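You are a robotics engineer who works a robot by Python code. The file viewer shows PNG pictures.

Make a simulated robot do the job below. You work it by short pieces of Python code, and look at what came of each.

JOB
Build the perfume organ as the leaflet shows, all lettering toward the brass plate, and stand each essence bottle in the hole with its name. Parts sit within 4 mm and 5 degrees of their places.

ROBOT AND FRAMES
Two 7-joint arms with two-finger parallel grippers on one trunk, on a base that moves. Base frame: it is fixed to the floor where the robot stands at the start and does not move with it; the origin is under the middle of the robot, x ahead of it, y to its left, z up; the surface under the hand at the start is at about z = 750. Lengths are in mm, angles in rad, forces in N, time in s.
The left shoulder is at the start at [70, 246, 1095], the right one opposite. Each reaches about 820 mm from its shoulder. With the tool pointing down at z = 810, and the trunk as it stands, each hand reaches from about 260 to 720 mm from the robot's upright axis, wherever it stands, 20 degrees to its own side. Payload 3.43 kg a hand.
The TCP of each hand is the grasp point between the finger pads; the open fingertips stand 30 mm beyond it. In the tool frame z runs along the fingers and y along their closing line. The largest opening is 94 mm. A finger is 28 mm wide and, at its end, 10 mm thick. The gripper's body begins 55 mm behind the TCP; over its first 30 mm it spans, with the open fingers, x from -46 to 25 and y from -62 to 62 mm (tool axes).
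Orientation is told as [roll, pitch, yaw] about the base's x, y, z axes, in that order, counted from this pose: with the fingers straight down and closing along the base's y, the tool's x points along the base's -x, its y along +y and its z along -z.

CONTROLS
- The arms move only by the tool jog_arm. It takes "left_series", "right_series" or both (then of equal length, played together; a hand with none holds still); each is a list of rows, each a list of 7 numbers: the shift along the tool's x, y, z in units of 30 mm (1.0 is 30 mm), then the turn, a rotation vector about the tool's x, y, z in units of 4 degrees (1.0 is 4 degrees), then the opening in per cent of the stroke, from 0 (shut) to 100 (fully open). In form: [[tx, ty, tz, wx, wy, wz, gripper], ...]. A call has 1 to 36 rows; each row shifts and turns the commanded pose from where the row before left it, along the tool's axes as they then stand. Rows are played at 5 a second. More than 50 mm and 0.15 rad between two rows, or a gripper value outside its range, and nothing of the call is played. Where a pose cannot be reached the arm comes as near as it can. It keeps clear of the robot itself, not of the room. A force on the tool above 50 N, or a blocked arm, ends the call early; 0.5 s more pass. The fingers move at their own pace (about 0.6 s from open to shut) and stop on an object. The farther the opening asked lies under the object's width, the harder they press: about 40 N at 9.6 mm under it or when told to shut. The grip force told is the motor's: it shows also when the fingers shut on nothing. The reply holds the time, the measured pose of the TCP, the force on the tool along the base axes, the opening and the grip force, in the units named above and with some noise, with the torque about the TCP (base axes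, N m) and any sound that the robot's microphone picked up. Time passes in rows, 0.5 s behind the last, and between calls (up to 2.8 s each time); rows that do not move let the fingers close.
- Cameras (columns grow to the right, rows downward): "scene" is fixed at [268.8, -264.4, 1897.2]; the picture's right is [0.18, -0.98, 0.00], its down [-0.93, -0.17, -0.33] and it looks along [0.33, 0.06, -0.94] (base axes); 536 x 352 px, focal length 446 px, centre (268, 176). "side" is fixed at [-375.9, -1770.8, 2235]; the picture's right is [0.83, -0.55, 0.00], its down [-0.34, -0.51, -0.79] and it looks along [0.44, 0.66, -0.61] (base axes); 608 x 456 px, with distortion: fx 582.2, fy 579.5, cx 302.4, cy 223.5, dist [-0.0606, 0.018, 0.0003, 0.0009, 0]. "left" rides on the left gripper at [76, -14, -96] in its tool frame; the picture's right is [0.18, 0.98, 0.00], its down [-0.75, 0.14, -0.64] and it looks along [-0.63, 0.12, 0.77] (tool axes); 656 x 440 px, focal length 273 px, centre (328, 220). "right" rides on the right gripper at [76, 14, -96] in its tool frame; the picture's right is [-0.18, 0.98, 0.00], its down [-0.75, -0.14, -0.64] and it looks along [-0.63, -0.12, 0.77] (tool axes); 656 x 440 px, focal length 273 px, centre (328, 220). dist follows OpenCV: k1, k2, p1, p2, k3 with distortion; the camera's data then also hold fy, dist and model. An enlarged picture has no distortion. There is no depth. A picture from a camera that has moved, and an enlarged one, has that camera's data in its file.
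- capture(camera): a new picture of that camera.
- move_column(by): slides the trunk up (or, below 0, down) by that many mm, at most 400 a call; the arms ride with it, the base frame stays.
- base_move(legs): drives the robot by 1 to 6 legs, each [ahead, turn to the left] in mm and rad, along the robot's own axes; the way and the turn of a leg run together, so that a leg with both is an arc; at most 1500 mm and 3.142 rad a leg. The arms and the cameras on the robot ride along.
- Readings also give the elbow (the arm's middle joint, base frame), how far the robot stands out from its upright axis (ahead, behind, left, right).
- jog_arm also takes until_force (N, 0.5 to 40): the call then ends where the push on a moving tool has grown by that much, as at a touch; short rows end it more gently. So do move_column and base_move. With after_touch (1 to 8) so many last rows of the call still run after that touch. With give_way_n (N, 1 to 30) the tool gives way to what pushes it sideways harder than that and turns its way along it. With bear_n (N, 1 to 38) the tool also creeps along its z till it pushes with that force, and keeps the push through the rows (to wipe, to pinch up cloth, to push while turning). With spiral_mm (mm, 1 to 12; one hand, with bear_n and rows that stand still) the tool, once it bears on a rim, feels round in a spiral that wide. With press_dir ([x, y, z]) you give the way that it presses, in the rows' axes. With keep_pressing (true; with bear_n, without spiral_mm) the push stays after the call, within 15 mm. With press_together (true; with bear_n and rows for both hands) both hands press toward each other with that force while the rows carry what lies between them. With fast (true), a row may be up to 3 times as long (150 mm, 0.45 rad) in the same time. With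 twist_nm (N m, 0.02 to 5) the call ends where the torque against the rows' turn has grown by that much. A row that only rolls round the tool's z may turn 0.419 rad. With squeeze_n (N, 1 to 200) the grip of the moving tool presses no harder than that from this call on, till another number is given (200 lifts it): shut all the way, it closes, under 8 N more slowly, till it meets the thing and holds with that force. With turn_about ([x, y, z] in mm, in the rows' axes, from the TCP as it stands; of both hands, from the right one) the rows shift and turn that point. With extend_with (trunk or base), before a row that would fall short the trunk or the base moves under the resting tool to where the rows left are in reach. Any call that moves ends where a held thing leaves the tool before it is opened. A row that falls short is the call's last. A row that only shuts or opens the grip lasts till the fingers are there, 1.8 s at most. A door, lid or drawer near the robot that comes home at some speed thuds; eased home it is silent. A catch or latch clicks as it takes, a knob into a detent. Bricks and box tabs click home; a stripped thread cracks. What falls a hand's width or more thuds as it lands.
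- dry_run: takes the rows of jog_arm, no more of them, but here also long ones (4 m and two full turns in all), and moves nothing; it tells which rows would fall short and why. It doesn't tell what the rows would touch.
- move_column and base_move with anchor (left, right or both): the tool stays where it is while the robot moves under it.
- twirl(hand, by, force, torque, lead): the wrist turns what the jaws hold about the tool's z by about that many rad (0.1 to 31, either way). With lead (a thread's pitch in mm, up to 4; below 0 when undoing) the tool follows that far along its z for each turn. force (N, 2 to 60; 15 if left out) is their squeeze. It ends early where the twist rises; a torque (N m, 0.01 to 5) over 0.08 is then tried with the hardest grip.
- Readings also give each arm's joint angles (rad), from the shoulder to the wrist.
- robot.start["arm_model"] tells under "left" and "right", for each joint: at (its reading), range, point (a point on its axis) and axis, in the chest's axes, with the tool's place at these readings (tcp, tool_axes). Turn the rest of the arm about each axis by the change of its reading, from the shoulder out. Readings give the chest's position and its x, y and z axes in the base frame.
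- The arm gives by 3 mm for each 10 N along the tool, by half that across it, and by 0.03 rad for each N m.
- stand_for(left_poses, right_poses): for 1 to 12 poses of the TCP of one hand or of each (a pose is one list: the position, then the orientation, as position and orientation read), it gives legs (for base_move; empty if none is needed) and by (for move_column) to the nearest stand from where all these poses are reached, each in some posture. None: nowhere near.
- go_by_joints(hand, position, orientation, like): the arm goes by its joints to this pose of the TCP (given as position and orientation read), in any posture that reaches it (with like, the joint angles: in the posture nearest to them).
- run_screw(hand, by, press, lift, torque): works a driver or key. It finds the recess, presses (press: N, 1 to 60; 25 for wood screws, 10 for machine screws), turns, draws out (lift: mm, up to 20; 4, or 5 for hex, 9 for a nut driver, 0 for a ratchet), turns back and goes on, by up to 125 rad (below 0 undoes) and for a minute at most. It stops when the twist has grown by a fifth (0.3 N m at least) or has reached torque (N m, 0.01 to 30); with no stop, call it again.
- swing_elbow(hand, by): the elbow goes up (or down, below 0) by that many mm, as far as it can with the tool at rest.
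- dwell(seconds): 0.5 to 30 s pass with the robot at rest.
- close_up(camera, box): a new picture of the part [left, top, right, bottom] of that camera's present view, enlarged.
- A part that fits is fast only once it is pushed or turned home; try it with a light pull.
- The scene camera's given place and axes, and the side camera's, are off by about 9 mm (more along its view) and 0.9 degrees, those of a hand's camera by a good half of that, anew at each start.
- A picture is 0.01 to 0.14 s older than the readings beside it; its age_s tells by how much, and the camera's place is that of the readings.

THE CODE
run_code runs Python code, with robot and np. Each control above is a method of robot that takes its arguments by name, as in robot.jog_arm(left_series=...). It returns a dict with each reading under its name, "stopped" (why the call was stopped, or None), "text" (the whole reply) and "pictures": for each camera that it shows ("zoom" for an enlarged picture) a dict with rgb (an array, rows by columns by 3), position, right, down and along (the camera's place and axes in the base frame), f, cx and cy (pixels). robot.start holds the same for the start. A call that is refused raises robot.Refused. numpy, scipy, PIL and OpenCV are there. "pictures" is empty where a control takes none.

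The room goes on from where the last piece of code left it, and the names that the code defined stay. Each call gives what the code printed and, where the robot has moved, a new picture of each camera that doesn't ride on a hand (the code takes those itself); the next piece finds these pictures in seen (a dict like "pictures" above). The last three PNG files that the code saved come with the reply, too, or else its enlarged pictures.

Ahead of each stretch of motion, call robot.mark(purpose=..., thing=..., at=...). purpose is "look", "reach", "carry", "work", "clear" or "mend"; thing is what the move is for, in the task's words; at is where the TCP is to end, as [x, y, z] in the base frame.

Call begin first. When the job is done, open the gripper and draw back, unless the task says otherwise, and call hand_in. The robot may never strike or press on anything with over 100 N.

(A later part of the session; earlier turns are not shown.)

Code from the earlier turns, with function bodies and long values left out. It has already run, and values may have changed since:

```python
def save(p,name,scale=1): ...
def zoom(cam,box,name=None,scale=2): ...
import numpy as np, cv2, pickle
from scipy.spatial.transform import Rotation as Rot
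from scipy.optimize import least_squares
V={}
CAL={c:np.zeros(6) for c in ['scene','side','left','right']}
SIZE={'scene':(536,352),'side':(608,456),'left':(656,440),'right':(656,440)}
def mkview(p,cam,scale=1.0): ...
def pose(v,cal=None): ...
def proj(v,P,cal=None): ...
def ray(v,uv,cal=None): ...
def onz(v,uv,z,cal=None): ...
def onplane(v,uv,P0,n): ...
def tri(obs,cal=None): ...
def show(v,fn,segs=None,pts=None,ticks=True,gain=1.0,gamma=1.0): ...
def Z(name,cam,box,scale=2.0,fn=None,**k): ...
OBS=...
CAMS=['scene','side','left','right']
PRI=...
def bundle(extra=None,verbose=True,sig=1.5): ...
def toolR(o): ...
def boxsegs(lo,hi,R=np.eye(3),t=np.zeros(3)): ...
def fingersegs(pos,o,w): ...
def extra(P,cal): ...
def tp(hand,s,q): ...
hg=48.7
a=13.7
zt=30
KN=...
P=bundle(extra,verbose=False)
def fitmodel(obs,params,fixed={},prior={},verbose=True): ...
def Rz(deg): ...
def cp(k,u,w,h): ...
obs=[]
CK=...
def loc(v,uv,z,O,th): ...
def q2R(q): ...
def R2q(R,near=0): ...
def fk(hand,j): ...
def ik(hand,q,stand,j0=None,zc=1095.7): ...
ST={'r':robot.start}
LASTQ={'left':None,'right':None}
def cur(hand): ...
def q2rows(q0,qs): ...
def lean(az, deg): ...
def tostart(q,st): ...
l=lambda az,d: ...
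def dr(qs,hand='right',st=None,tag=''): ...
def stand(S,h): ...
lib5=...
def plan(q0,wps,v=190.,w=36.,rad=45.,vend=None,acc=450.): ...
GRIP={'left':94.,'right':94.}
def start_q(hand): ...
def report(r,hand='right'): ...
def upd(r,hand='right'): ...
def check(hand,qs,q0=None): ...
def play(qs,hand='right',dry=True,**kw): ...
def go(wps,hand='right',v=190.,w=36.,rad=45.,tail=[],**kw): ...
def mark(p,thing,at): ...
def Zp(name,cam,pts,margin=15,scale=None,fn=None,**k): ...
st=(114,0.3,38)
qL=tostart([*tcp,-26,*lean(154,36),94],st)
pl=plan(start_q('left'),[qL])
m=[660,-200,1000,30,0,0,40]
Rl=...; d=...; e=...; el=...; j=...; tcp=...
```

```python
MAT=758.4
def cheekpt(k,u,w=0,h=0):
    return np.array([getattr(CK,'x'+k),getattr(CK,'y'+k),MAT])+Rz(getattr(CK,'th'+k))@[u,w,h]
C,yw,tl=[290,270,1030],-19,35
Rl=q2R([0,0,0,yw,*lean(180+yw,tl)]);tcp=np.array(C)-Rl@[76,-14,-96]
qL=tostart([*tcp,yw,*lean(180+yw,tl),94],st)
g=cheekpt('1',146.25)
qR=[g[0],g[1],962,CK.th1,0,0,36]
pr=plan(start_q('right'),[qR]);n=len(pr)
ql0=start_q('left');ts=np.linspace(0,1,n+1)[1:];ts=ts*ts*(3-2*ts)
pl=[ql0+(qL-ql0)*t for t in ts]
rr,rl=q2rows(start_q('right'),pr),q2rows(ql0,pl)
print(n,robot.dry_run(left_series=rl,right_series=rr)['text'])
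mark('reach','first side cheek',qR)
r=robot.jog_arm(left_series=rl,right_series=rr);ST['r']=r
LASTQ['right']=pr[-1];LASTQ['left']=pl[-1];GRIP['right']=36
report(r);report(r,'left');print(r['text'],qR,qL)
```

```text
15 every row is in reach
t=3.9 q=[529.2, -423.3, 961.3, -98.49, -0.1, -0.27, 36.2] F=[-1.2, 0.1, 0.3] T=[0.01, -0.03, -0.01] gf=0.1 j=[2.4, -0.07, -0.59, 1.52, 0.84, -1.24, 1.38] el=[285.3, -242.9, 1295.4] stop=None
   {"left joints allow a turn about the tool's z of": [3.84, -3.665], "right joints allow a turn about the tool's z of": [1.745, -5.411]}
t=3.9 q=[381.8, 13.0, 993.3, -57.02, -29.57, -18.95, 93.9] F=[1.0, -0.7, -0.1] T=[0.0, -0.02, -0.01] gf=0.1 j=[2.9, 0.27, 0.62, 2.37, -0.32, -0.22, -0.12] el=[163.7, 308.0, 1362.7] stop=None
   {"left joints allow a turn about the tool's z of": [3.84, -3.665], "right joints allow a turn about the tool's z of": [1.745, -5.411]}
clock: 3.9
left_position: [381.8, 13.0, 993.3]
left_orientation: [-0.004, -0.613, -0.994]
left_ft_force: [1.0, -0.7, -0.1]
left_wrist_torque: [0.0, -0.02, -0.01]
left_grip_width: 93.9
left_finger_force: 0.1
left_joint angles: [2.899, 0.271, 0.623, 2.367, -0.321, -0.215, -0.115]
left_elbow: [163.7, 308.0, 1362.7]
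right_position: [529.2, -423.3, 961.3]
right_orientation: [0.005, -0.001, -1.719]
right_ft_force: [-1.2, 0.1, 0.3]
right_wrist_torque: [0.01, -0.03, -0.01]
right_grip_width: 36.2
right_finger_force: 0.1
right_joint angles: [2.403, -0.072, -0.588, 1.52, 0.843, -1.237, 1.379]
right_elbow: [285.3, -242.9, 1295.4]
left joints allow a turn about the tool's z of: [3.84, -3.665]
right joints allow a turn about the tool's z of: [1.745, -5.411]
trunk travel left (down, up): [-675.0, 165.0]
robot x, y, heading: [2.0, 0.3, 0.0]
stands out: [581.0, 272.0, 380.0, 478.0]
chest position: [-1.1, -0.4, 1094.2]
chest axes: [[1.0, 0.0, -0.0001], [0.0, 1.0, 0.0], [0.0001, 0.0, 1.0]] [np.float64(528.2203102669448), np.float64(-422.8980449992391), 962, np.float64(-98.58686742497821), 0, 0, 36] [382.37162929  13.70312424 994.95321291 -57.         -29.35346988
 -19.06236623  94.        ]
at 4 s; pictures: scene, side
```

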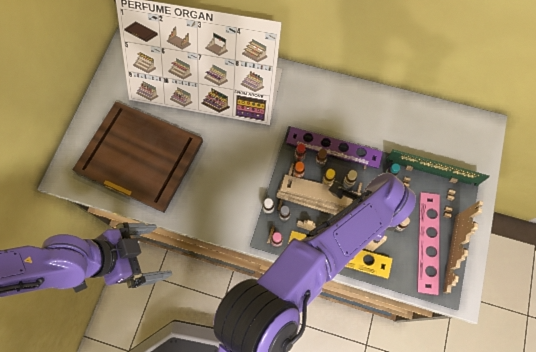

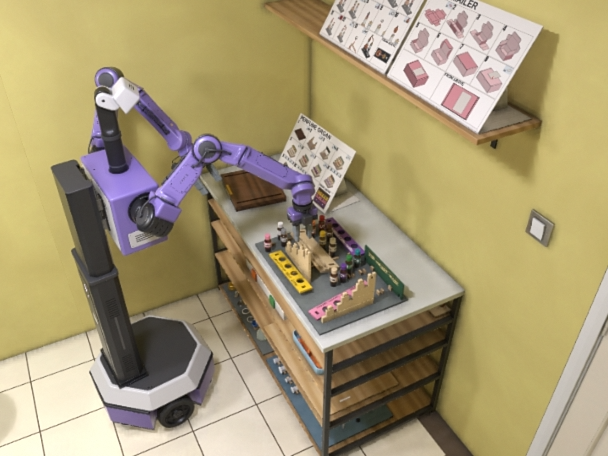

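```python
lib6=r'''
H1=28.4;SS=34.8;PP=58.5;CL=204.4
def cheek_profile():
    pts=[(0,2),(0,H1)]
    for k in range(3):
        u=k*PP;h=H1+k*SS
        pts+=[(u,h),(u+15.25,h),(u+15.25,h+27.2),(u+22.3,h+27.2),(u+22.3,h+37.5),(u+36.2,h+37.5),(u+36.2,h+27.2),(u+43.25,h+27.2),(u+43.25,h),(u+PP,h)]
    pts+=[(3*PP,146.2),(187.9,146.2),(187.9,128.6),(194.35,128.6),(194.35,146.2),(CL,146.2),(CL,2)]
    return pts
def cheeksegs(O,R,t=8.2):
    pr=cheek_profile();s=[]
    for w in(-t/2,t/2):
        q=[O+R@[u,w,h] for u,h in pr];s+=list(zip(q,q[1:]+q[:1]))
    return s
def polysegs(pts,O,R):
    q=[O+R@np.array(p,float) for p in pts];return list(zip(q,q[1:]+q[:1]))
def rect(u0,u1,v0,v1,h): return [(u0,v0,h),(u1,v0,h),(u1,v1,h),(u0,v1,h)]
def circ(u,v,r,h,n=28): return [(u+r*np.cos(a),v+r*np.sin(a),h) for a in np.linspace(0,2*np.pi,n,endpoint=False)]
def platesegs(O,R,rack=True):
    # origin: middle of the top face; u back, v left
    s=boxsegs([-25,-130.5,-8],[25,130.5,0],R,O)
    a=7.5 if rack else 14.6
    for v in(-112.5,112.5): s+=polysegs(rect(-a,a,v-5.1,v+5.1,0),O,R)
    if rack:
        for v in(-75,-25,25,75): s+=polysegs(circ(6.1,v,14.65,0),O,R)
    return s
'''
exec(lib6);open('lib6.py','w').write(lib6)
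r1=ST['r']
segs=cheeksegs(cheekpt('1',0),Rz(CK.th1))+cheeksegs(cheekpt('2',0),Rz(CK.th2))
pts=[P[n] for n in P]
Z('r1_a','right',[130,0,530,268],2.0,'a.png',segs=segs,pts=pts)
Z('l1_a','left',[200,0,656,300],2.0,'b.png',segs=segs,pts=pts)
Z('sc_base2','scene',[65,95,215,220],2.4,'c.png',pts=pts,gain=1.3);
```

```text
at 4 s; pictures: a.png, b.png, c.png
```

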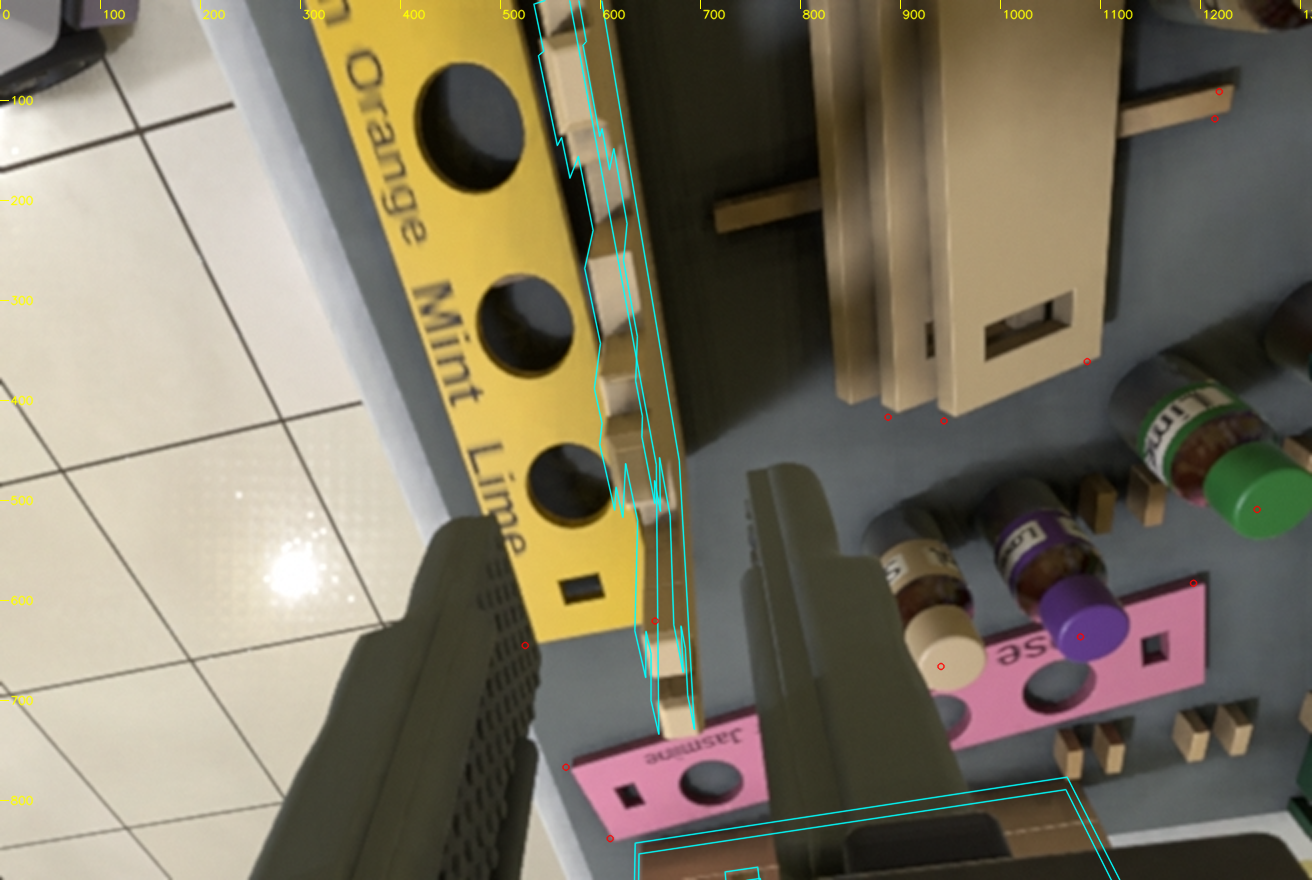

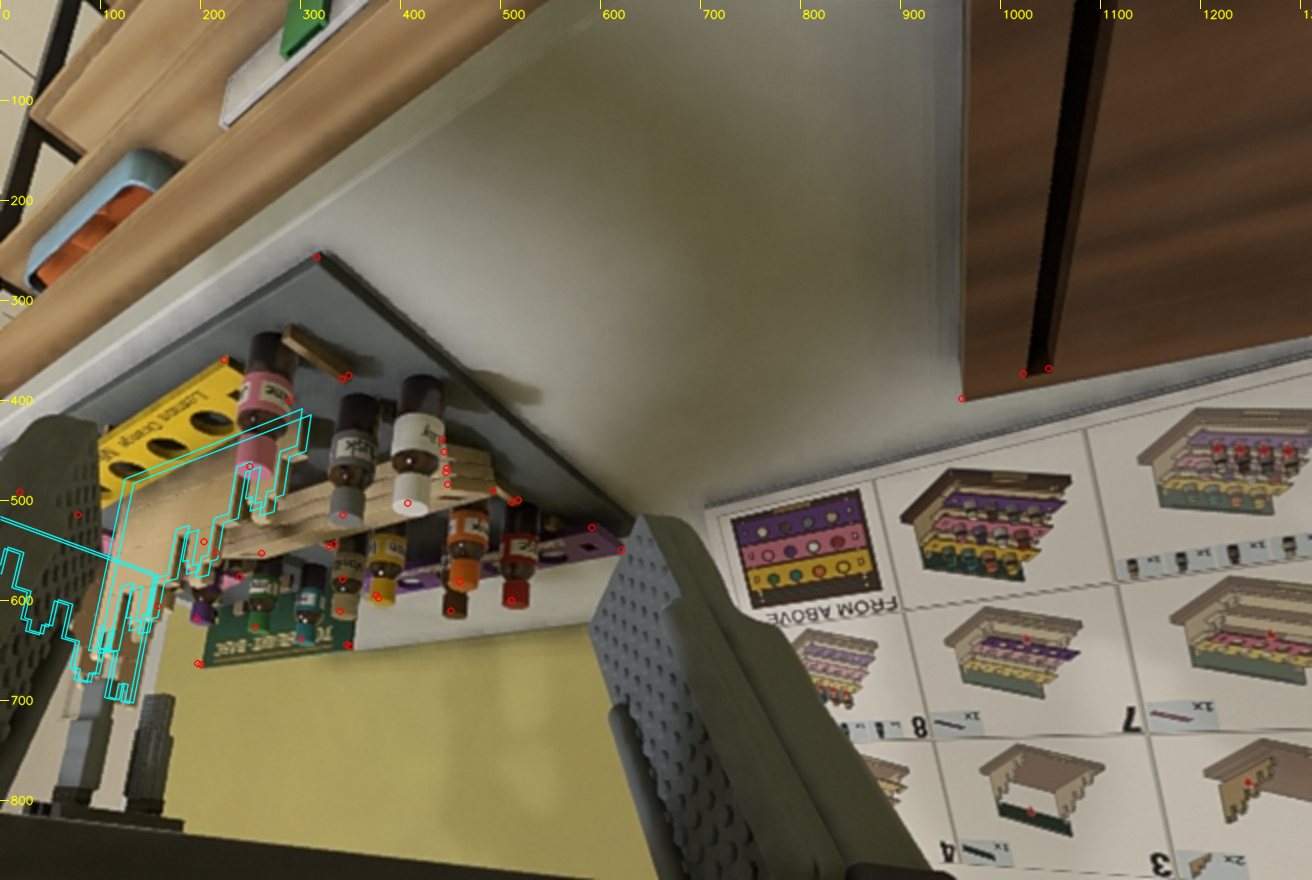

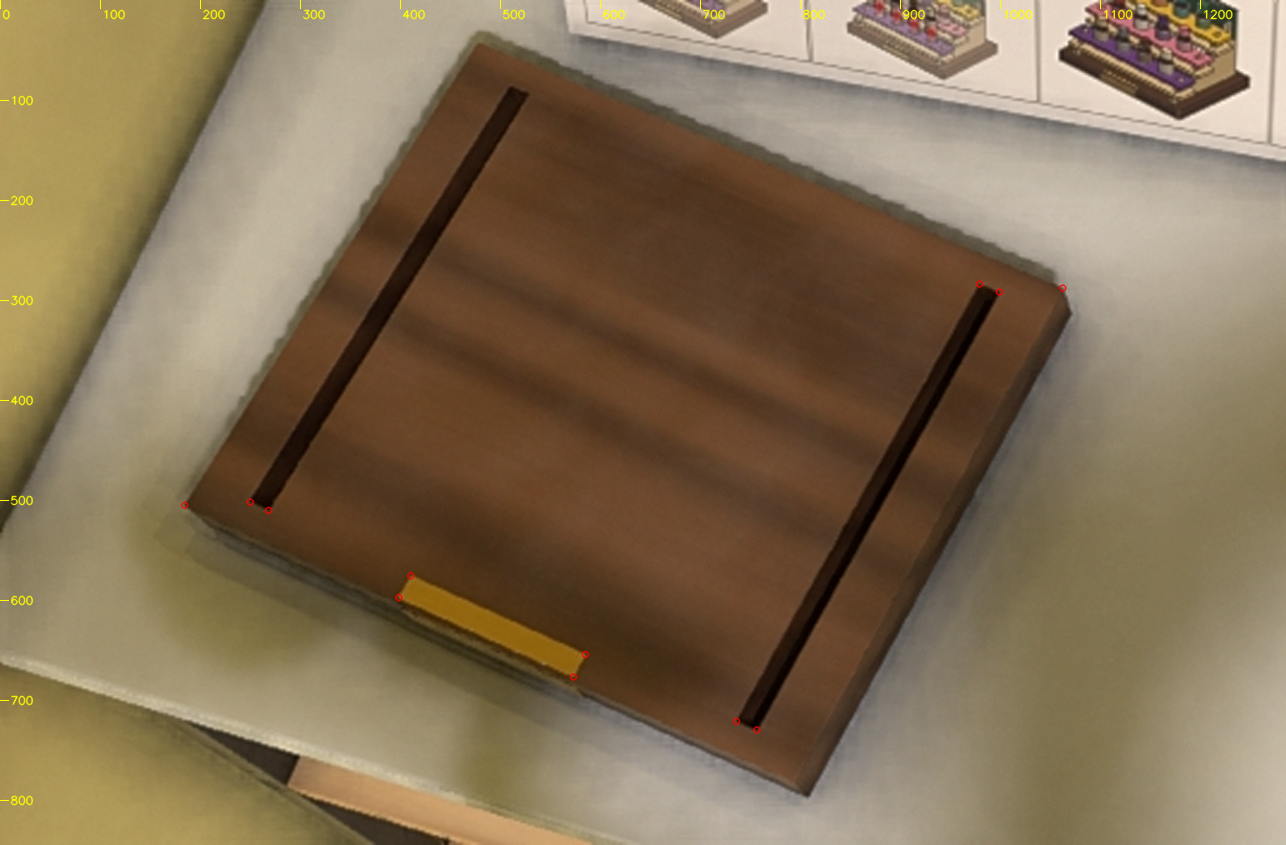

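```python
def fsegs(hand,r=None):
    r=r or ST['r']; return fingersegs(r[hand+'_position'],r[hand+'_orientation'],r[hand+'_grip_width']+3.5)
Zp('sd_1','side',[tp('right',r1,[0,0,-40]),cheekpt('1',146,0,100)],45,fn='a.png',segs=fsegs('right')+segs)
Zp('sc_1','scene',[tp('left',r1,[0,60,30]),tp('left',r1,[0,-60,30]),tp('left',r1,[0,0,-50])],30,fn='b.png',segs=fsegs('left'))
Z('r1_b','right',[330,0,590,175],2.0,'c.png',pts=pts);
```

```text
at 4 s; pictures: a.png, b.png, c.png
```

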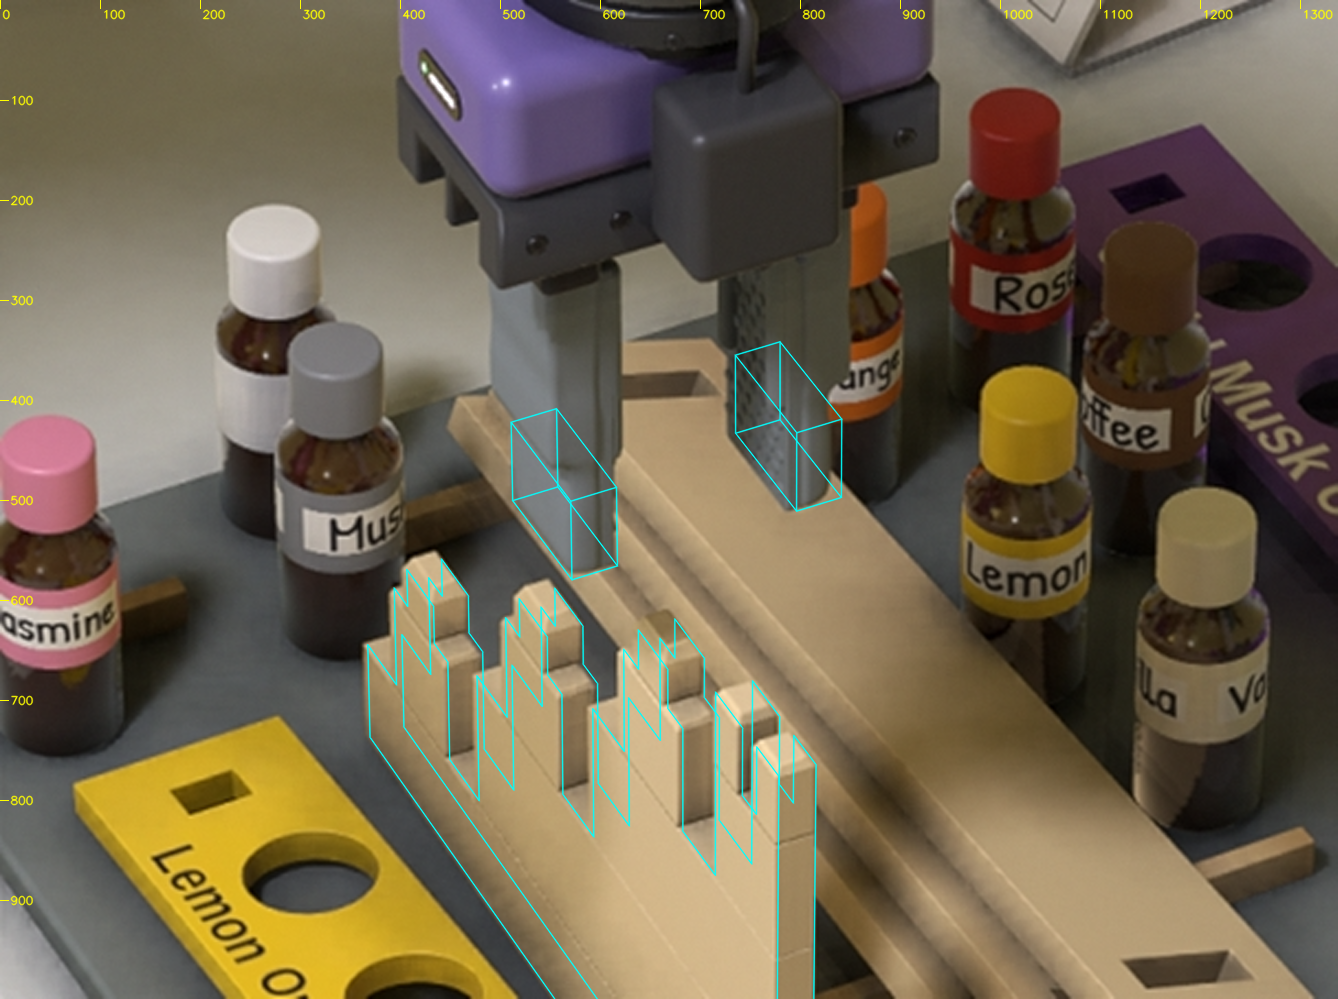

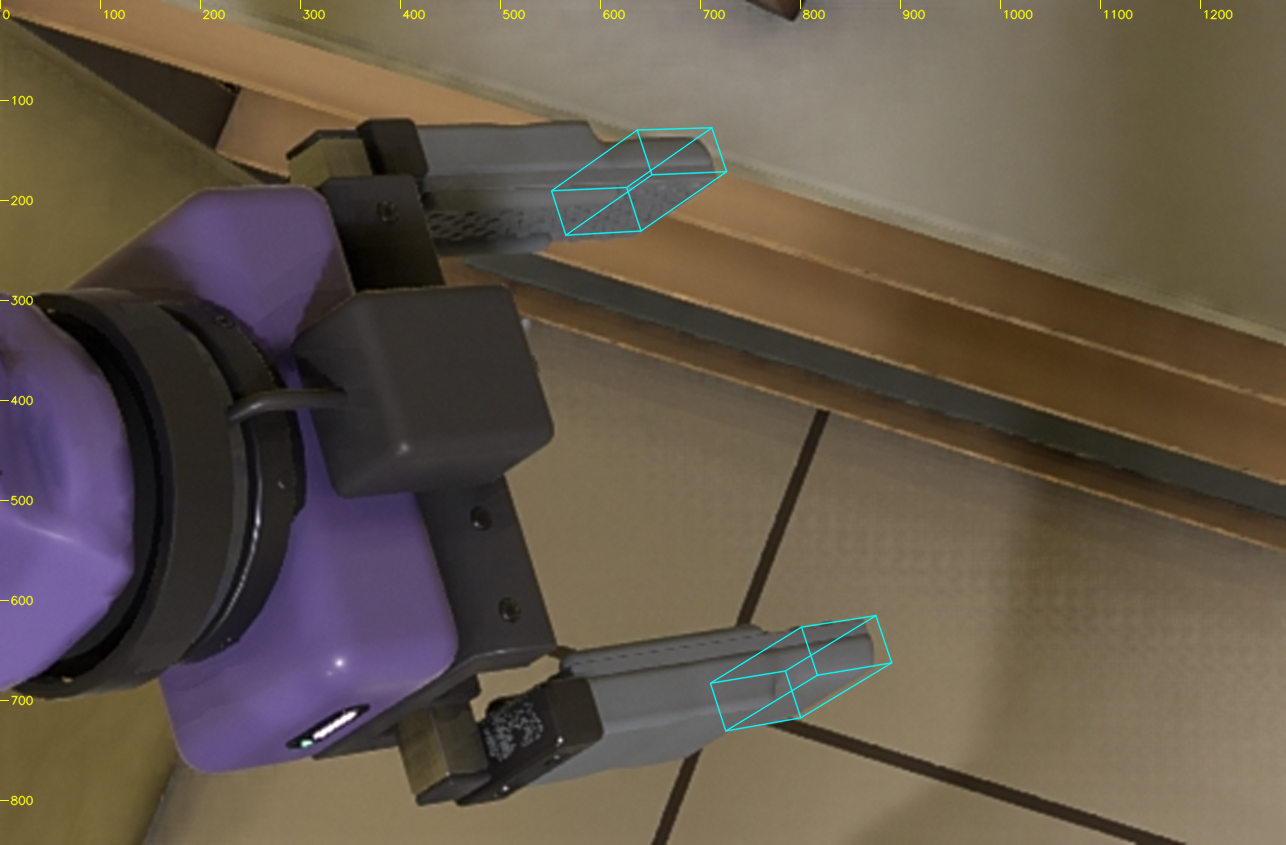

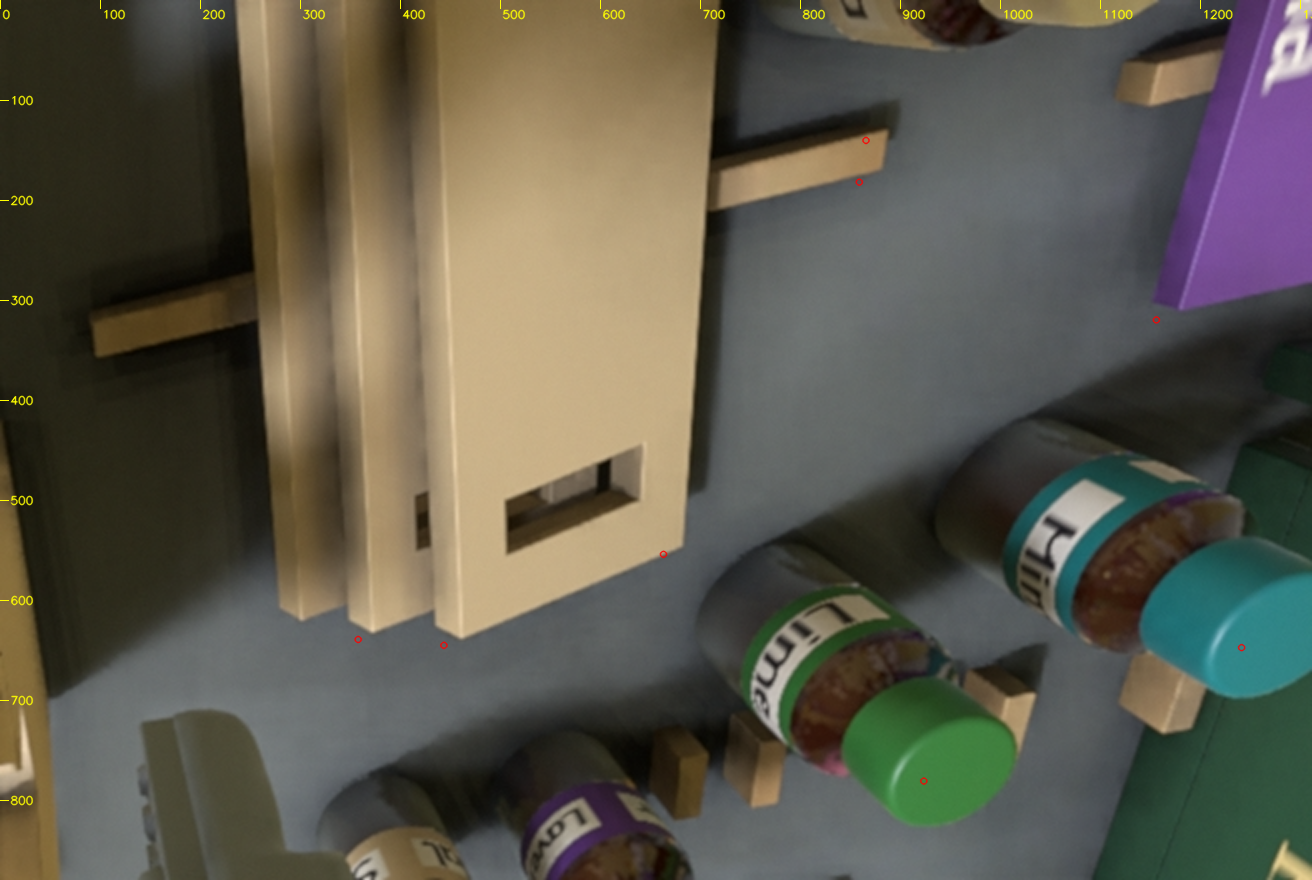

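```python
def add(v,d):
    for n,uv in d.items(): OBS.setdefault(n,[]); OBS[n]=[o for o in OBS[n] if o[0]!=v]+[(v,uv)]
add('r1_a',{'P_FR':(573,767),'P_BR':(616,841),'P_FL':(1204,583),'P_BL':(1204,683),'Sandal':(952,661),'Lavender':(1092,632),'Y_FR':(537,642)})
add('sc_m2',{'P_BL':(732,502)})
add('r1_b',{'S_FR':(462,639),'S_BR':(684,546),'S2_FR':(373,633),'S3_FR':(301,621),'slatR_b1':(888,130),'slatR_b2':(882,169),'U_FR':(1182,310),'Lime':(947,772)})
add('sd_s1',{'S3_FR':(517,563)})
add('l1_a',{'mat_FL':(320,258),'B_BR':(963,399),'SRb_o':(1027,376),'SRb_i':(1052,371),'U_BL':(627,552),'Lily':(411,506),'G_FR':(203,668)})
add('sc_base2',{'SLb_o':(510,86),'SLb_i':(529,93),'B_BL':(479,43)})
add('l_base',{'SLb_o':(735,798),'SLb_i':(718,791)})
w=(r1['right_grip_width']+3.5)/2
KN=KN[:15]+[('sd_1',(793,511),tp('right',r1,[-a,w,zt]),3),('sd_1',(730,433),tp('right',r1,[a,w,zt]),4),('sd_1',(609,566),tp('right',r1,[-a,-w,zt]),3),
 ('sc_1',(713,176),tp('left',r1,[a,hg,zt]),4),('sc_1',(638,238),tp('left',r1,[-a,hg,zt]),4),('sc_1',(868,619),tp('left',r1,[a,-hg,zt]),4),
 ('r1_a',(747,470),tp('right',r1,[a,w,zt]),4),('r1_a',(497,517),tp('right',r1,[a,-w,zt]),4)]
lib7=r'''
PC={}  # per-pose corrections of hand cameras
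def pkey(v): return (v['cam'],)+tuple(np.round(v['p'],1))
def pose(v,cal=None):
    cal=cal or {**CAL,**PC}
    c=cal[v['cam']]
    R=v['R']@Rot.from_rotvec(c[:3]).as_matrix();p=v['p']+v['R']@c[3:6]
    e=cal.get(pkey(v))
    if e is not None: R=Rot.from_rotvec(e[:3]).as_matrix()@R;p=p+e[3:]
    return R,p
def bundle(extra=None,verbose=False,sig=1.5,srot=0.001,spos=0.3):
    names=[n for n in OBS if len(OBS[n])>1]
    X0=np.array([tri(OBS[n])[0] for n in names])
    byview={}
    for i,n in enumerate(names):
        for v,uv in OBS[n]: byview.setdefault(v,[]).append((i,uv))
    byview={v:(np.array([a for a,b in l]),np.array([b for a,b in l],float)) for v,l in byview.items()}
    keys=CAMS+sorted({pkey(V[v]) for v in byview if V[v]['cam'] in('left','right')})
    sc=np.array([100,100,100,1,1,1.]);nk=6*len(keys)
    x0=np.concatenate([np.concatenate([{**CAL,**PC}.get(c,np.zeros(6))*sc for c in keys]),X0.ravel()])
    def unpack(x): return {c:x[6*i:6*i+6]/sc for i,c in enumerate(keys)}, x[nk:].reshape(-1,3)
    def res(x):
        cal,X=unpack(x);r=[]
        for v,(ii,uv) in byview.items(): r.append(((proj(v,X[ii],cal)-uv)/sig).ravel())
        for v,uv,P,s in KN: r.append((proj(v,P,{c:cal[c] for c in CAMS})-uv)/s)
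        for c in keys:
            pr=PRI[c] if c in PRI else (srot,spos)
            r.append(cal[c][:3]/pr[0]); r.append(cal[c][3:]/pr[1])
        if extra: r.append(np.array(extra(dict(zip(names,X)),cal)))
        return np.concatenate(r)
    s=least_squares(res,x0,loss='soft_l1',f_scale=2.0)
    cal,X=unpack(s.x)
    for c in keys: (CAL if c in CAMS else PC)[c]=cal[c]
    P=dict(zip(names,X))
    sd=np.sqrt(np.diag(np.linalg.inv(s.jac.T@s.jac)))
    print('cost',round(s.cost,1))
    for i,c in enumerate(keys): print(c if c in CAMS else (c[0],*map(round,c[1:])),np.degrees(cal[c][:3]).round(2),cal[c][3:].round(1),'sd',np.degrees(sd[6*i:6*i+3]/100).round(2),sd[6*i+3:6*i+6].round(1))
    for i,n in enumerate(names):
        e=[float(np.linalg.norm(proj(v,P[n])-uv).round(1)) for v,uv in OBS[n]]
        if verbose or max(e)>4: print(n,P[n].round(1),sd[nk+3*i:nk+3+3*i].round(1),e)
    if KN: print('known',[float(np.linalg.norm(proj(v,Q,CAL)-uv).round(1)) for v,uv,Q,s_ in KN])
    return P
'''
exec(lib7);open('lib7.py','w').write(lib7)
Pold=P
for sr in (0.005,0.001):
    P=bundle(extra,srot=sr)
    for n in ['SRf_i','SLb_o','Lime','Jasmine','P_BR']: print(n,P[n].round(1),(P[n]-Pold.get(n,P[n])).round(1))
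```

```text
cost 284.8
scene [-0.02 -0.88 -0.04] [  4.6  -7.9 -10.3] sd [0.14 0.1  0.07] [1.9 2.5 1.1]
side [0.32 0.22 0.16] [-1.5  7.   2.6] sd [0.07 0.08 0.08] [3.  2.5 3.1]
left [ 0.23 -0.45  0.05] [ 2.8 -2.1 -0.2] sd [0.22 0.2  0.18] [0.6 0.7 0.7]
right [ 0.13 -0.2  -0.29] [3.  3.3 2.6] sd [0.21 0.19 0.19] [0.6 0.6 0.5]
('left', 306, 104, 1030) [ 0.12  0.08 -0.26] [-0.  0.  0.] sd [0.19 0.17 0.18] [0.3 0.3 0.3]
('left', 518, 100, 1176) [-0.02  0.01  0.06] [-0.   0.  -0.1] sd [0.17 0.17 0.18] [0.3 0.3 0.3]
('right', 384, -326, 1184) [-0.12 -0.28  0.16] [0.  0.  0.2] sd [0.17 0.17 0.17] [0.3 0.3 0.3]
('right', 555, -348, 1059) [-0.16  0.39 -0.03] [-0.1 -0.2 -0.1] sd [0.17 0.18 0.18] [0.3 0.3 0.3]
Rose [ 736.2 -254.3  837.8] [0.7 0.7 0.6] [0.7, 2.9, 5.6]
Lime [ 676.6 -510.5  837.8] [0.6 0.7 0.6] [0.5, 2.2, 0.3, 4.2, 0.5]
S2_FL [ 620.3 -216.6  790.7] [0.6 0.6 0.6] [0.5, 1.2, 6.0]
known [4.5, 5.2, 2.1, 4.0, 5.1, 12.4, 5.4, 6.2, 3.6, 4.1, 1.6, 1.6, 6.1, 6.1, 2.3, 1.0, 3.5, 3.9, 88.0, 111.0, 96.0, 5.2, 6.0]
SRf_i [538.7 105.7 776.2] [-0.4  0.1 -0.2]
SLb_o [791.9 275.2 777.3] [0. 0. 0.]
Lime [ 676.6 -510.5  837.8] [ 1.6  0.3 -0.3]
Jasmine [ 493.  -234.9  837.8] [ 0.5 -0.1 -0.3]
P_BR [ 436.4 -650.   767. ] [ 1.4 -0.7  0.3]
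cost 293.5
scene [ 0.01 -0.82 -0.07] [  3.7  -7.5 -10. ] sd [0.11 0.09 0.06] [1.8 2.2 1. ]
side [0.31 0.27 0.1 ] [-3.   6.4  2.4] sd [0.06 0.07 0.07] [2.5 2.3 2.8]
left [ 0.31 -0.55 -0.05] [ 3.  -2.   0.5] sd [0.11 0.1  0.07] [0.5 0.5 0.6]
right [-0.25 -0.25 -0.44] [3.1 2.5 2.7] sd [0.09 0.1  0.08] [0.4 0.4 0.5]
('left', 306, 104, 1030) [ 0.02  0.02 -0.07] [-0.1 -0.  -0. ] sd [0.05 0.05 0.06] [0.3 0.3 0.3]
('left', 518, 100, 1176) [ 0.03 -0.02  0.04] [ 0.   0.1 -0.1] sd [0.05 0.05 0.06] [0.3 0.3 0.3]
('right', 384, -326, 1184) [ 0.01 -0.03  0.07] [0.2 0.2 0.2] sd [0.05 0.06 0.06] [0.3 0.3 0.3]
('right', 555, -348, 1059) [-0.    0.05 -0.06] [-0.4 -0.2 -0.1] sd [0.05 0.06 0.06] [0.3 0.3 0.3]
Rose [ 736.5 -254.5  837.9] [0.6 0.5 0.6] [0.7, 3.0, 5.7]
Lime [ 677.  -510.6  837.9] [0.5 0.5 0.5] [0.6, 2.3, 0.1, 4.3, 0.7]
S2_FL [ 620.7 -216.9  790.7] [0.4 0.4 0.6] [0.5, 1.2, 5.9]
known [4.0, 5.9, 2.2, 6.0, 7.7, 15.4, 8.1, 7.9, 4.1, 4.5, 1.7, 1.6, 5.6, 5.5, 2.8, 2.3, 2.9, 2.6, 89.6, 109.6, 97.9, 3.7, 6.2]
SRf_i [539.  105.5 775.7] [-0.1 -0.2 -0.7]
SLb_o [792.3 275.1 776.4] [0. 0. 0.]
Lime [ 677.  -510.6  837.9] [ 2.   0.1 -0.2]
Jasmine [ 493.2 -235.2  837.8] [ 0.7 -0.4 -0.3]
P_BR [ 436.9 -650.3  767.1] [ 1.9 -1.   0.3]
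at 4 s; pictures: none, as the robot has not moved
```

```python
KN[18:21]=[('sc_1',(713,176),tp('left',r1,[-a,hg,zt]),4),('sc_1',(638,238),tp('left',r1,[a,hg,zt]),4),('sc_1',(868,619),tp('left',r1,[-a,-hg,zt]),4)]
for sr in (0.0003,0.001,0.003):
    P=bundle(extra,srot=sr)
    for n in ['SRf_i','SLb_o','Lime','Jasmine','P_BR']: print(n,P[n].round(1),(P[n]-Pold.get(n,P[n])).round(1))
```

```text
cost 114.8
scene [-0.02 -0.82 -0.05] [ 4.2 -8.3 -8.2] sd [0.1  0.08 0.05] [1.5 1.9 0.9]
side [0.3  0.32 0.09] [-4.8  5.9  5.4] sd [0.06 0.06 0.06] [2.2 2.2 2.6]
left [ 0.28 -0.62 -0.09] [ 3.1 -2.2  1.2] sd [0.1  0.08 0.05] [0.5 0.5 0.6]
right [-0.31 -0.22 -0.45] [3.1 2.4 3.1] sd [0.07 0.08 0.06] [0.4 0.4 0.4]
('left', 306, 104, 1030) [ 0.    0.   -0.01] [-0.1 -0.1 -0. ] sd [0.02 0.02 0.02] [0.3 0.3 0.3]
('left', 518, 100, 1176) [ 0. -0.  0.] [ 0.1  0.1 -0.1] sd [0.02 0.02 0.02] [0.3 0.3 0.3]
('right', 384, -326, 1184) [ 0.   -0.    0.01] [0.3 0.2 0.2] sd [0.02 0.02 0.02] [0.3 0.3 0.3]
('right', 555, -348, 1059) [ 0.    0.   -0.01] [-0.5 -0.2 -0. ] sd [0.02 0.02 0.02] [0.4 0.3 0.3]
Rose [ 736.5 -254.9  838.1] [0.5 0.5 0.5] [0.7, 3.0, 5.6]
Lime [ 677.  -510.6  838.1] [0.4 0.5 0.5] [0.6, 2.4, 0.1, 4.5, 0.8]
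S2_FL [ 620.8 -217.3  790.9] [0.4 0.4 0.5] [0.5, 1.2, 5.7]
known [4.4, 6.5, 4.6, 8.7, 8.3, 15.8, 10.1, 9.3, 5.2, 5.5, 1.9, 1.5, 2.0, 3.5, 5.3, 2.8, 3.0, 2.1, 8.1, 5.4, 2.0, 2.9, 6.8]
SRf_i [539.6 104.8 775.5] [ 0.5 -0.9 -0.9]
SLb_o [792.7 274.  776.1] [0. 0. 0.]
Lime [ 677.  -510.6  838.1] [2.  0.2 0. ]
Jasmine [ 493.5 -235.6  838. ] [ 1.1 -0.7 -0.1]
P_BR [ 437.2 -649.9  767.4] [ 2.2 -0.7  0.7]
cost 111.5
scene [-0.02 -0.85 -0.04] [ 4.6 -8.2 -8.4] sd [0.11 0.09 0.05] [1.6 2.1 0.9]
side [0.31 0.32 0.09] [-4.6  6.5  5.4] sd [0.06 0.07 0.07] [2.4 2.3 2.7]
left [ 0.28 -0.62 -0.05] [ 3.1 -2.1  0.9] sd [0.11 0.09 0.07] [0.5 0.5 0.6]
right [-0.27 -0.25 -0.41] [3.1 2.4 3. ] sd [0.09 0.1  0.08] [0.4 0.4 0.5]
('left', 306, 104, 1030) [ 0.02  0.01 -0.05] [-0.1 -0.  -0. ] sd [0.05 0.05 0.06] [0.3 0.3 0.3]
('left', 518, 100, 1176) [ 0.01 -0.02  0.03] [ 0.1  0.  -0.1] sd [0.05 0.05 0.05] [0.3 0.3 0.3]
('right', 384, -326, 1184) [ 0.   -0.04  0.07] [0.3 0.1 0.2] sd [0.05 0.06 0.06] [0.3 0.3 0.3]
('right', 555, -348, 1059) [ 0.    0.03 -0.06] [-0.3 -0.2 -0. ] sd [0.05 0.06 0.06] [0.3 0.3 0.3]
Rose [ 736.4 -254.9  838.1] [0.6 0.5 0.6] [0.8, 3.0, 5.6]
Lime [ 676.9 -510.5  838.1] [0.5 0.5 0.5] [0.5, 2.4, 0.1, 4.3, 0.7]
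S2_FL [ 620.8 -217.2  790.9] [0.4 0.4 0.6] [0.5, 1.2, 5.7]
known [4.0, 6.0, 3.7, 8.0, 7.3, 15.0, 9.3, 8.8, 5.0, 5.4, 1.7, 1.4, 2.1, 3.7, 4.8, 2.5, 3.2, 2.5, 8.6, 5.5, 2.2, 3.4, 6.5]
SRf_i [539.6 104.9 775.7] [ 0.4 -0.7 -0.7]
SLb_o [792.6 274.1 776.4] [0. 0. 0.]
Lime [ 676.9 -510.5  838.1] [1.9 0.2 0. ]
Jasmine [ 493.5 -235.5  838.1] [ 1.  -0.6 -0.1]
P_BR [ 437.1 -649.8  767.4] [ 2.1 -0.6  0.6]
cost 106.6
scene [ 0.   -0.88 -0.02] [ 5.1 -7.8 -8.4] sd [0.13 0.1  0.06] [1.8 2.4 1. ]
side [0.34 0.31 0.12] [-4.4  7.4  5.8] sd [0.07 0.08 0.08] [2.8 2.5 3. ]
left [ 0.24 -0.55  0.03] [ 2.9 -2.2  0.6] sd [0.17 0.16 0.13] [0.6 0.6 0.6]
right [-0.05 -0.23 -0.34] [3.1 2.9 3. ] sd [0.17 0.16 0.14] [0.5 0.5 0.5]
('left', 306, 104, 1030) [ 0.08  0.03 -0.16] [-0.  0.  0.] sd [0.14 0.12 0.13] [0.3 0.3 0.3]
('left', 518, 100, 1176) [-0.04 -0.04  0.05] [ 0.  -0.  -0.1] sd [0.12 0.12 0.13] [0.3 0.3 0.3]
('right', 384, -326, 1184) [-0.05 -0.21  0.12] [0.2 0.  0.1] sd [0.13 0.13 0.12] [0.3 0.3 0.3]
('right', 555, -348, 1059) [-0.07  0.18 -0.07] [-0.2 -0.2 -0. ] sd [0.13 0.14 0.13] [0.3 0.3 0.3]
Rose [ 736.4 -254.7  838.1] [0.6 0.6 0.6] [0.8, 3.1, 5.5]
Lime [ 676.7 -510.4  838.1] [0.5 0.6 0.6] [0.4, 2.3, 0.2, 4.1, 0.5]
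S2_FL [ 620.8 -217.   791. ] [0.5 0.5 0.6] [0.5, 1.2, 5.8]
known [4.3, 5.4, 2.3, 6.9, 5.5, 13.0, 7.9, 7.9, 4.8, 5.2, 1.6, 1.3, 2.3, 3.9, 4.4, 2.0, 3.5, 3.0, 9.1, 5.3, 2.7, 4.3, 6.5]
SRf_i [539.5 105.1 776. ] [ 0.4 -0.6 -0.4]
SLb_o [792.6 274.2 777.1] [0. 0. 0.]
Lime [ 676.7 -510.4  838.1] [1.7 0.4 0. ]
Jasmine [ 493.5 -235.3  838.1] [ 1.  -0.5 -0.1]
P_BR [ 437.  -649.6  767.3] [ 2.  -0.3  0.5]
at 4 s; pictures: none, as the robot has not moved
```

```python
P=bundle(extra,srot=0.001)
cheek_obs=obs
CK=fitmodel(cheek_obs,{k:v for k,v in vars(CK).items()})
segs=cheeksegs(cheekpt('1',0),Rz(CK.th1))+cheeksegs(cheekpt('2',0),Rz(CK.th2))
Z('r1_c','right',[230,60,430,240],2.0,'a.png',segs=segs)
print(cheekpt('1',146.25))
```

```text
cost 111.5
scene [-0.02 -0.85 -0.04] [ 4.6 -8.2 -8.4] sd [0.11 0.09 0.05] [1.6 2.1 0.9]
side [0.31 0.32 0.09] [-4.6  6.5  5.4] sd [0.06 0.07 0.07] [2.4 2.3 2.7]
left [ 0.28 -0.62 -0.05] [ 3.1 -2.1  0.9] sd [0.11 0.09 0.07] [0.5 0.5 0.6]
right [-0.27 -0.25 -0.41] [3.1 2.4 3. ] sd [0.09 0.1  0.08] [0.4 0.4 0.5]
('left', 306, 104, 1030) [ 0.02  0.01 -0.05] [-0.1 -0.  -0. ] sd [0.05 0.05 0.06] [0.3 0.3 0.3]
('left', 518, 100, 1176) [ 0.01 -0.02  0.03] [ 0.1  0.  -0.1] sd [0.05 0.05 0.05] [0.3 0.3 0.3]
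('right', 384, -326, 1184) [ 0.   -0.04  0.07] [0.3 0.1 0.2] sd [0.05 0.06 0.06] [0.3 0.3 0.3]
('right', 555, -348, 1059) [ 0.    0.03 -0.06] [-0.3 -0.2 -0. ] sd [0.05 0.06 0.06] [0.3 0.3 0.3]
Rose [ 736.4 -254.9  838.1] [0.6 0.5 0.6] [0.8, 3.0, 5.6]
Lime [ 676.9 -510.5  838.1] [0.5 0.5 0.5] [0.5, 2.4, 0.1, 4.3, 0.7]
S2_FL [ 620.8 -217.2  790.9] [0.4 0.4 0.6] [0.5, 1.2, 5.7]
known [4.0, 6.0, 3.7, 8.0, 7.3, 15.0, 9.3, 8.8, 5.0, 5.4, 1.7, 1.4, 2.1, 3.7, 4.9, 2.5, 3.2, 2.5, 8.6, 5.5, 2.2, 3.4, 6.5]
{'x1': (551.27, 0.17), 'y1': (-278.72, 0.14), 'th1': (-98.49, 0.06), 'x2': (444.64, 0.13), 'y2': (-667.38, 0.12), 'th2': (-5.84, 0.07), 'z0': (760.89, 0.26), 't': (8.64, 0.14), 'L': (204.47, 0.18), 'h1': (26.09, 0.3), 's': (34.84, 0.12), 'p': (58.45, 0.09), 'a1': (15.14, 0.2), 'a2': (43.26, 0.2), 'b1': (22.17, 0.28), 'b2': (35.97, 0.28), 'ht': (27.33, 0.29), 'hp': (37.54, 0.43), 'hs': (126.36, 0.36), 'H': (144.07, 0.67), 's1': (187.7, 0.46), 's2': (194.15, 0.38)}
res mm [0.9 0.2 0.6 0.  0.7 0.5 0.3 0.6 0.2 0.2 0.2 0.2 0.3 0.4 0.3 0.2 0.3 0.3
 0.5 0.2 0.1 0.1 0.1 0.6 0.4 0.2 0.2 0.4 1.6 1.1 0.5 0.3 0.4 0.3 0.3 0.4
 0.5 0.5 0.7 0.1 0.6 0.4 0.2 0.4 0.3 0.3 0.3 0.2 0.4 0.3 0.2 0.1 0.5 0.4
 0.5 2.  0.6 2.1 0.5 0.4 0.3 0.2 0.3 0.4 0.6 0.2 0.5 0.2 0.8 0.8 0.7 2.5
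 0.3 0.4 4.1 0.4 0.5 0.6 0.2 1.3 2.2 0.6 1.3 1.2]
[ 529.6790928  -423.36716412  758.4       ]
at 4 s; pictures: a.png
```

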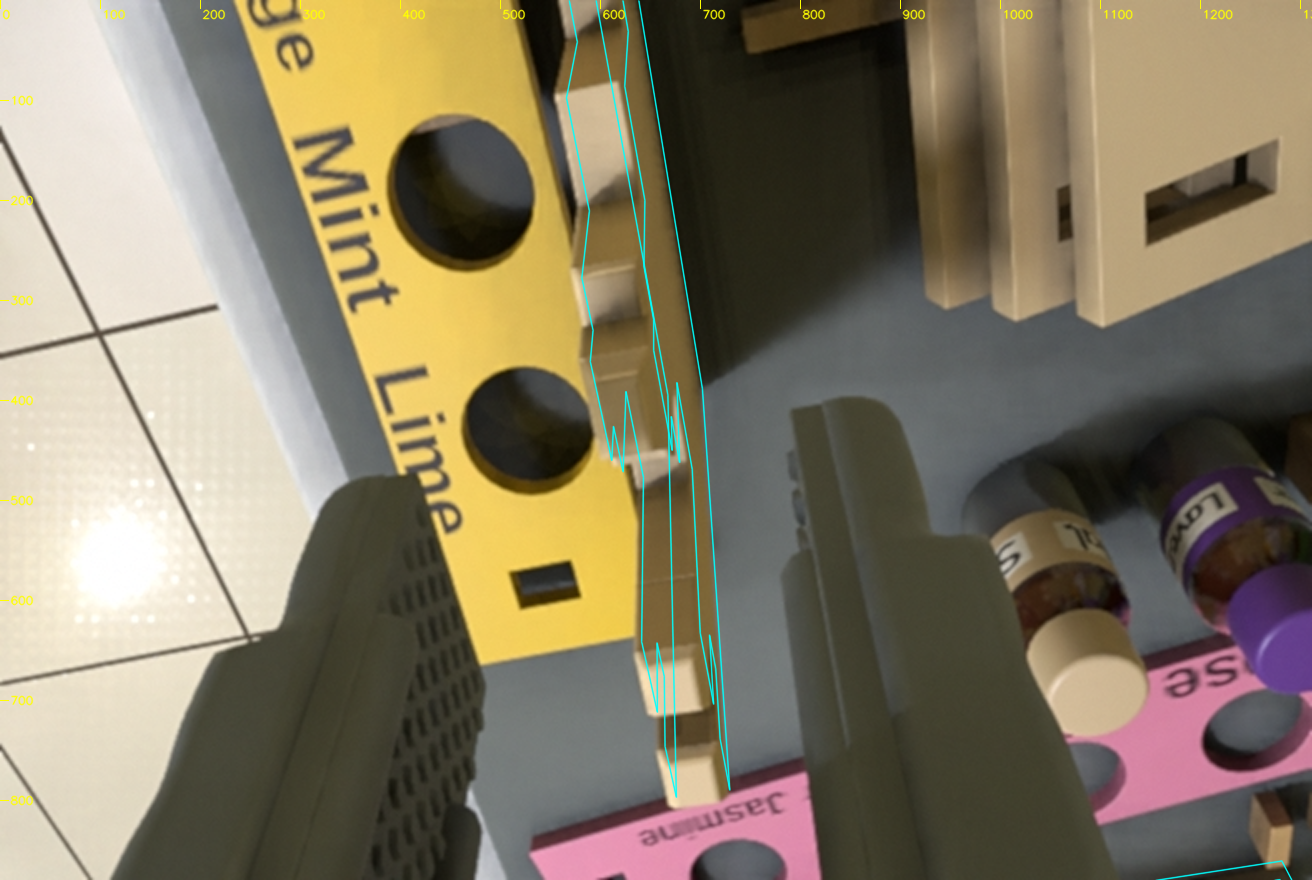

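```python
g=cheekpt('1',146.25,-0.8,130)
q=np.array([*g,CK.th1,0,0,24.])
mark('reach','first side cheek',q)
go([q],v=110)
qc=cur('right');
def grip(wd,hand='right',n=1,**kw):
    r=robot.jog_arm(**{hand+'_series':[[0,0,0,0,0,0,wd/94*100]]*n},**kw);ST['r']=r;GRIP[hand]=wd;report(r,hand);return r
print(q)
Z('r2_a','right',[200,0,460,240],2.0,'a.png',segs=segs);
```

```text
t=5.6 q=[529.3, -424.3, 889.0, -98.38, 0.24, 0.43, 23.7] F=[-0.1, 0.1, 0.3] T=[0.02, 0.0, 0.01] gf=0.0 j=[2.27, -0.03, -0.55, 1.52, 0.83, -1.08, 1.3] el=[309.1, -252.2, 1264.6] stop=None
   {"right joints allow a turn about the tool's z of": [1.745, -5.411]}
[ 528.88785896 -423.24905822  888.4         -98.48974376    0.
    0.           24.        ]
at 6 s; pictures: scene, side, a.png
```

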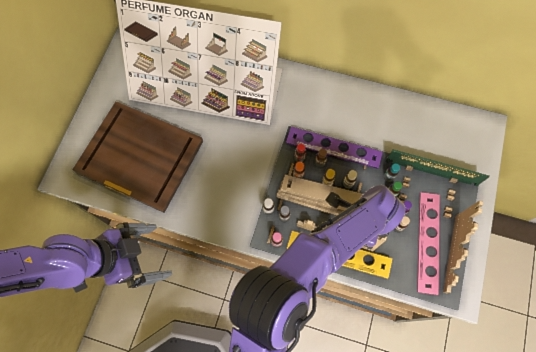

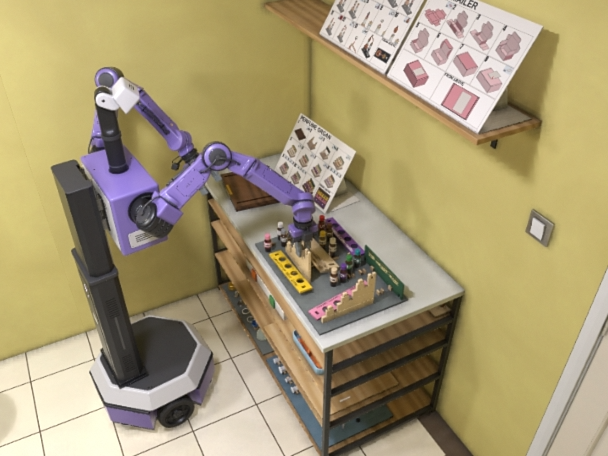

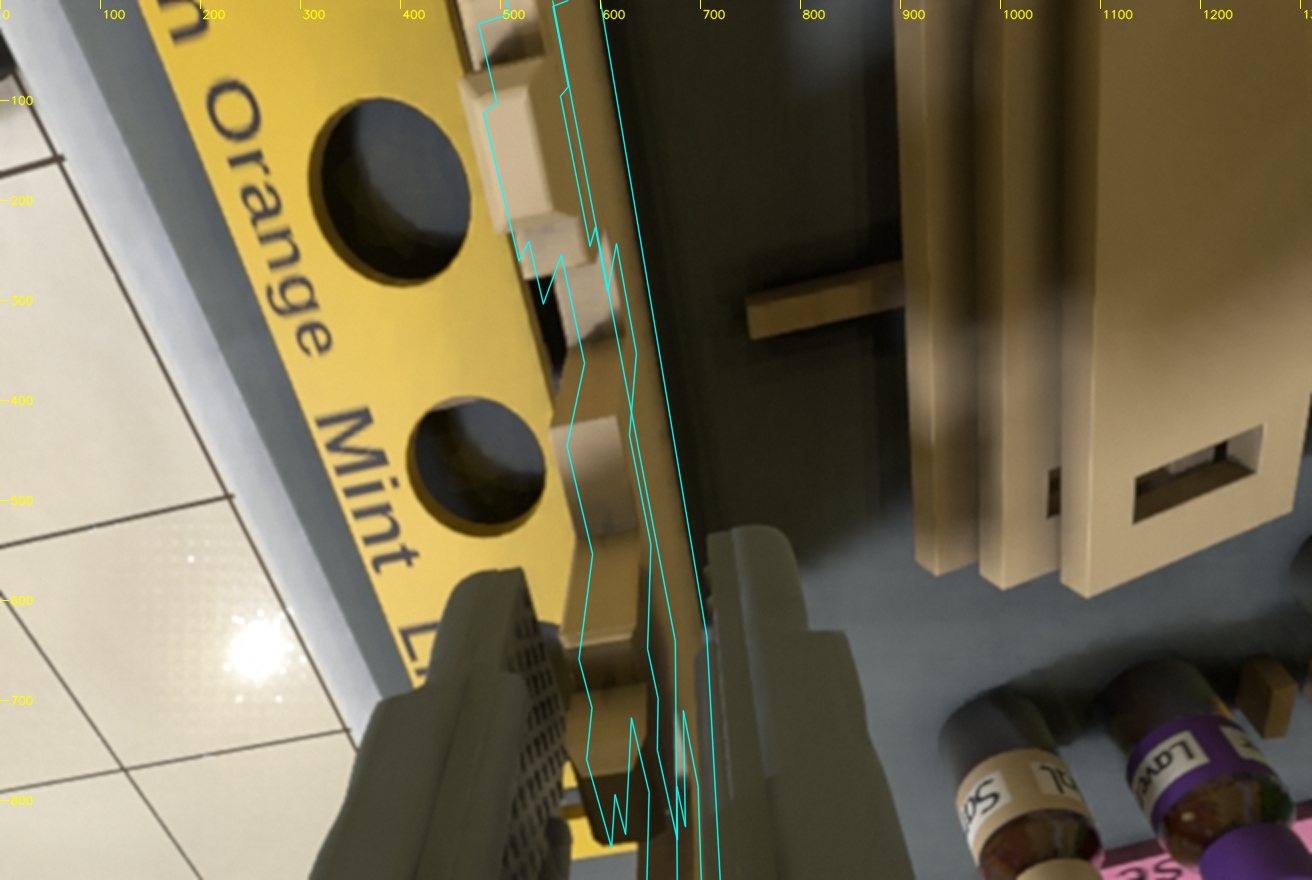

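```python
r=grip(0)
Z('r3_a','right',[200,0,460,240],2.0,'a.png',segs=segs)
Zp('sd_3','side',[cheekpt('1',0),cheekpt('1',204),cheekpt('1',204,0,150)],15,fn='b.png',segs=segs);
```

```text
t=6.2 q=[529.3, -424.2, 889.1, -98.43, 0.12, 0.45, 8.5] F=[0.4, 1.1, 1.2] T=[-0.05, 0.02, 0.01] gf=40.2 j=[2.27, -0.03, -0.55, 1.52, 0.83, -1.08, 1.3] el=[309.1, -252.2, 1264.6] stop=None
   {'left_mean force': [0.07, 0.06, -0.33], 'right_mean force': [-0.12, 0.06, 0.48], "right joints allow a turn about the tool's z of": [1.745, -5.411]}
at 6 s; pictures: scene, side, a.png, b.png
```

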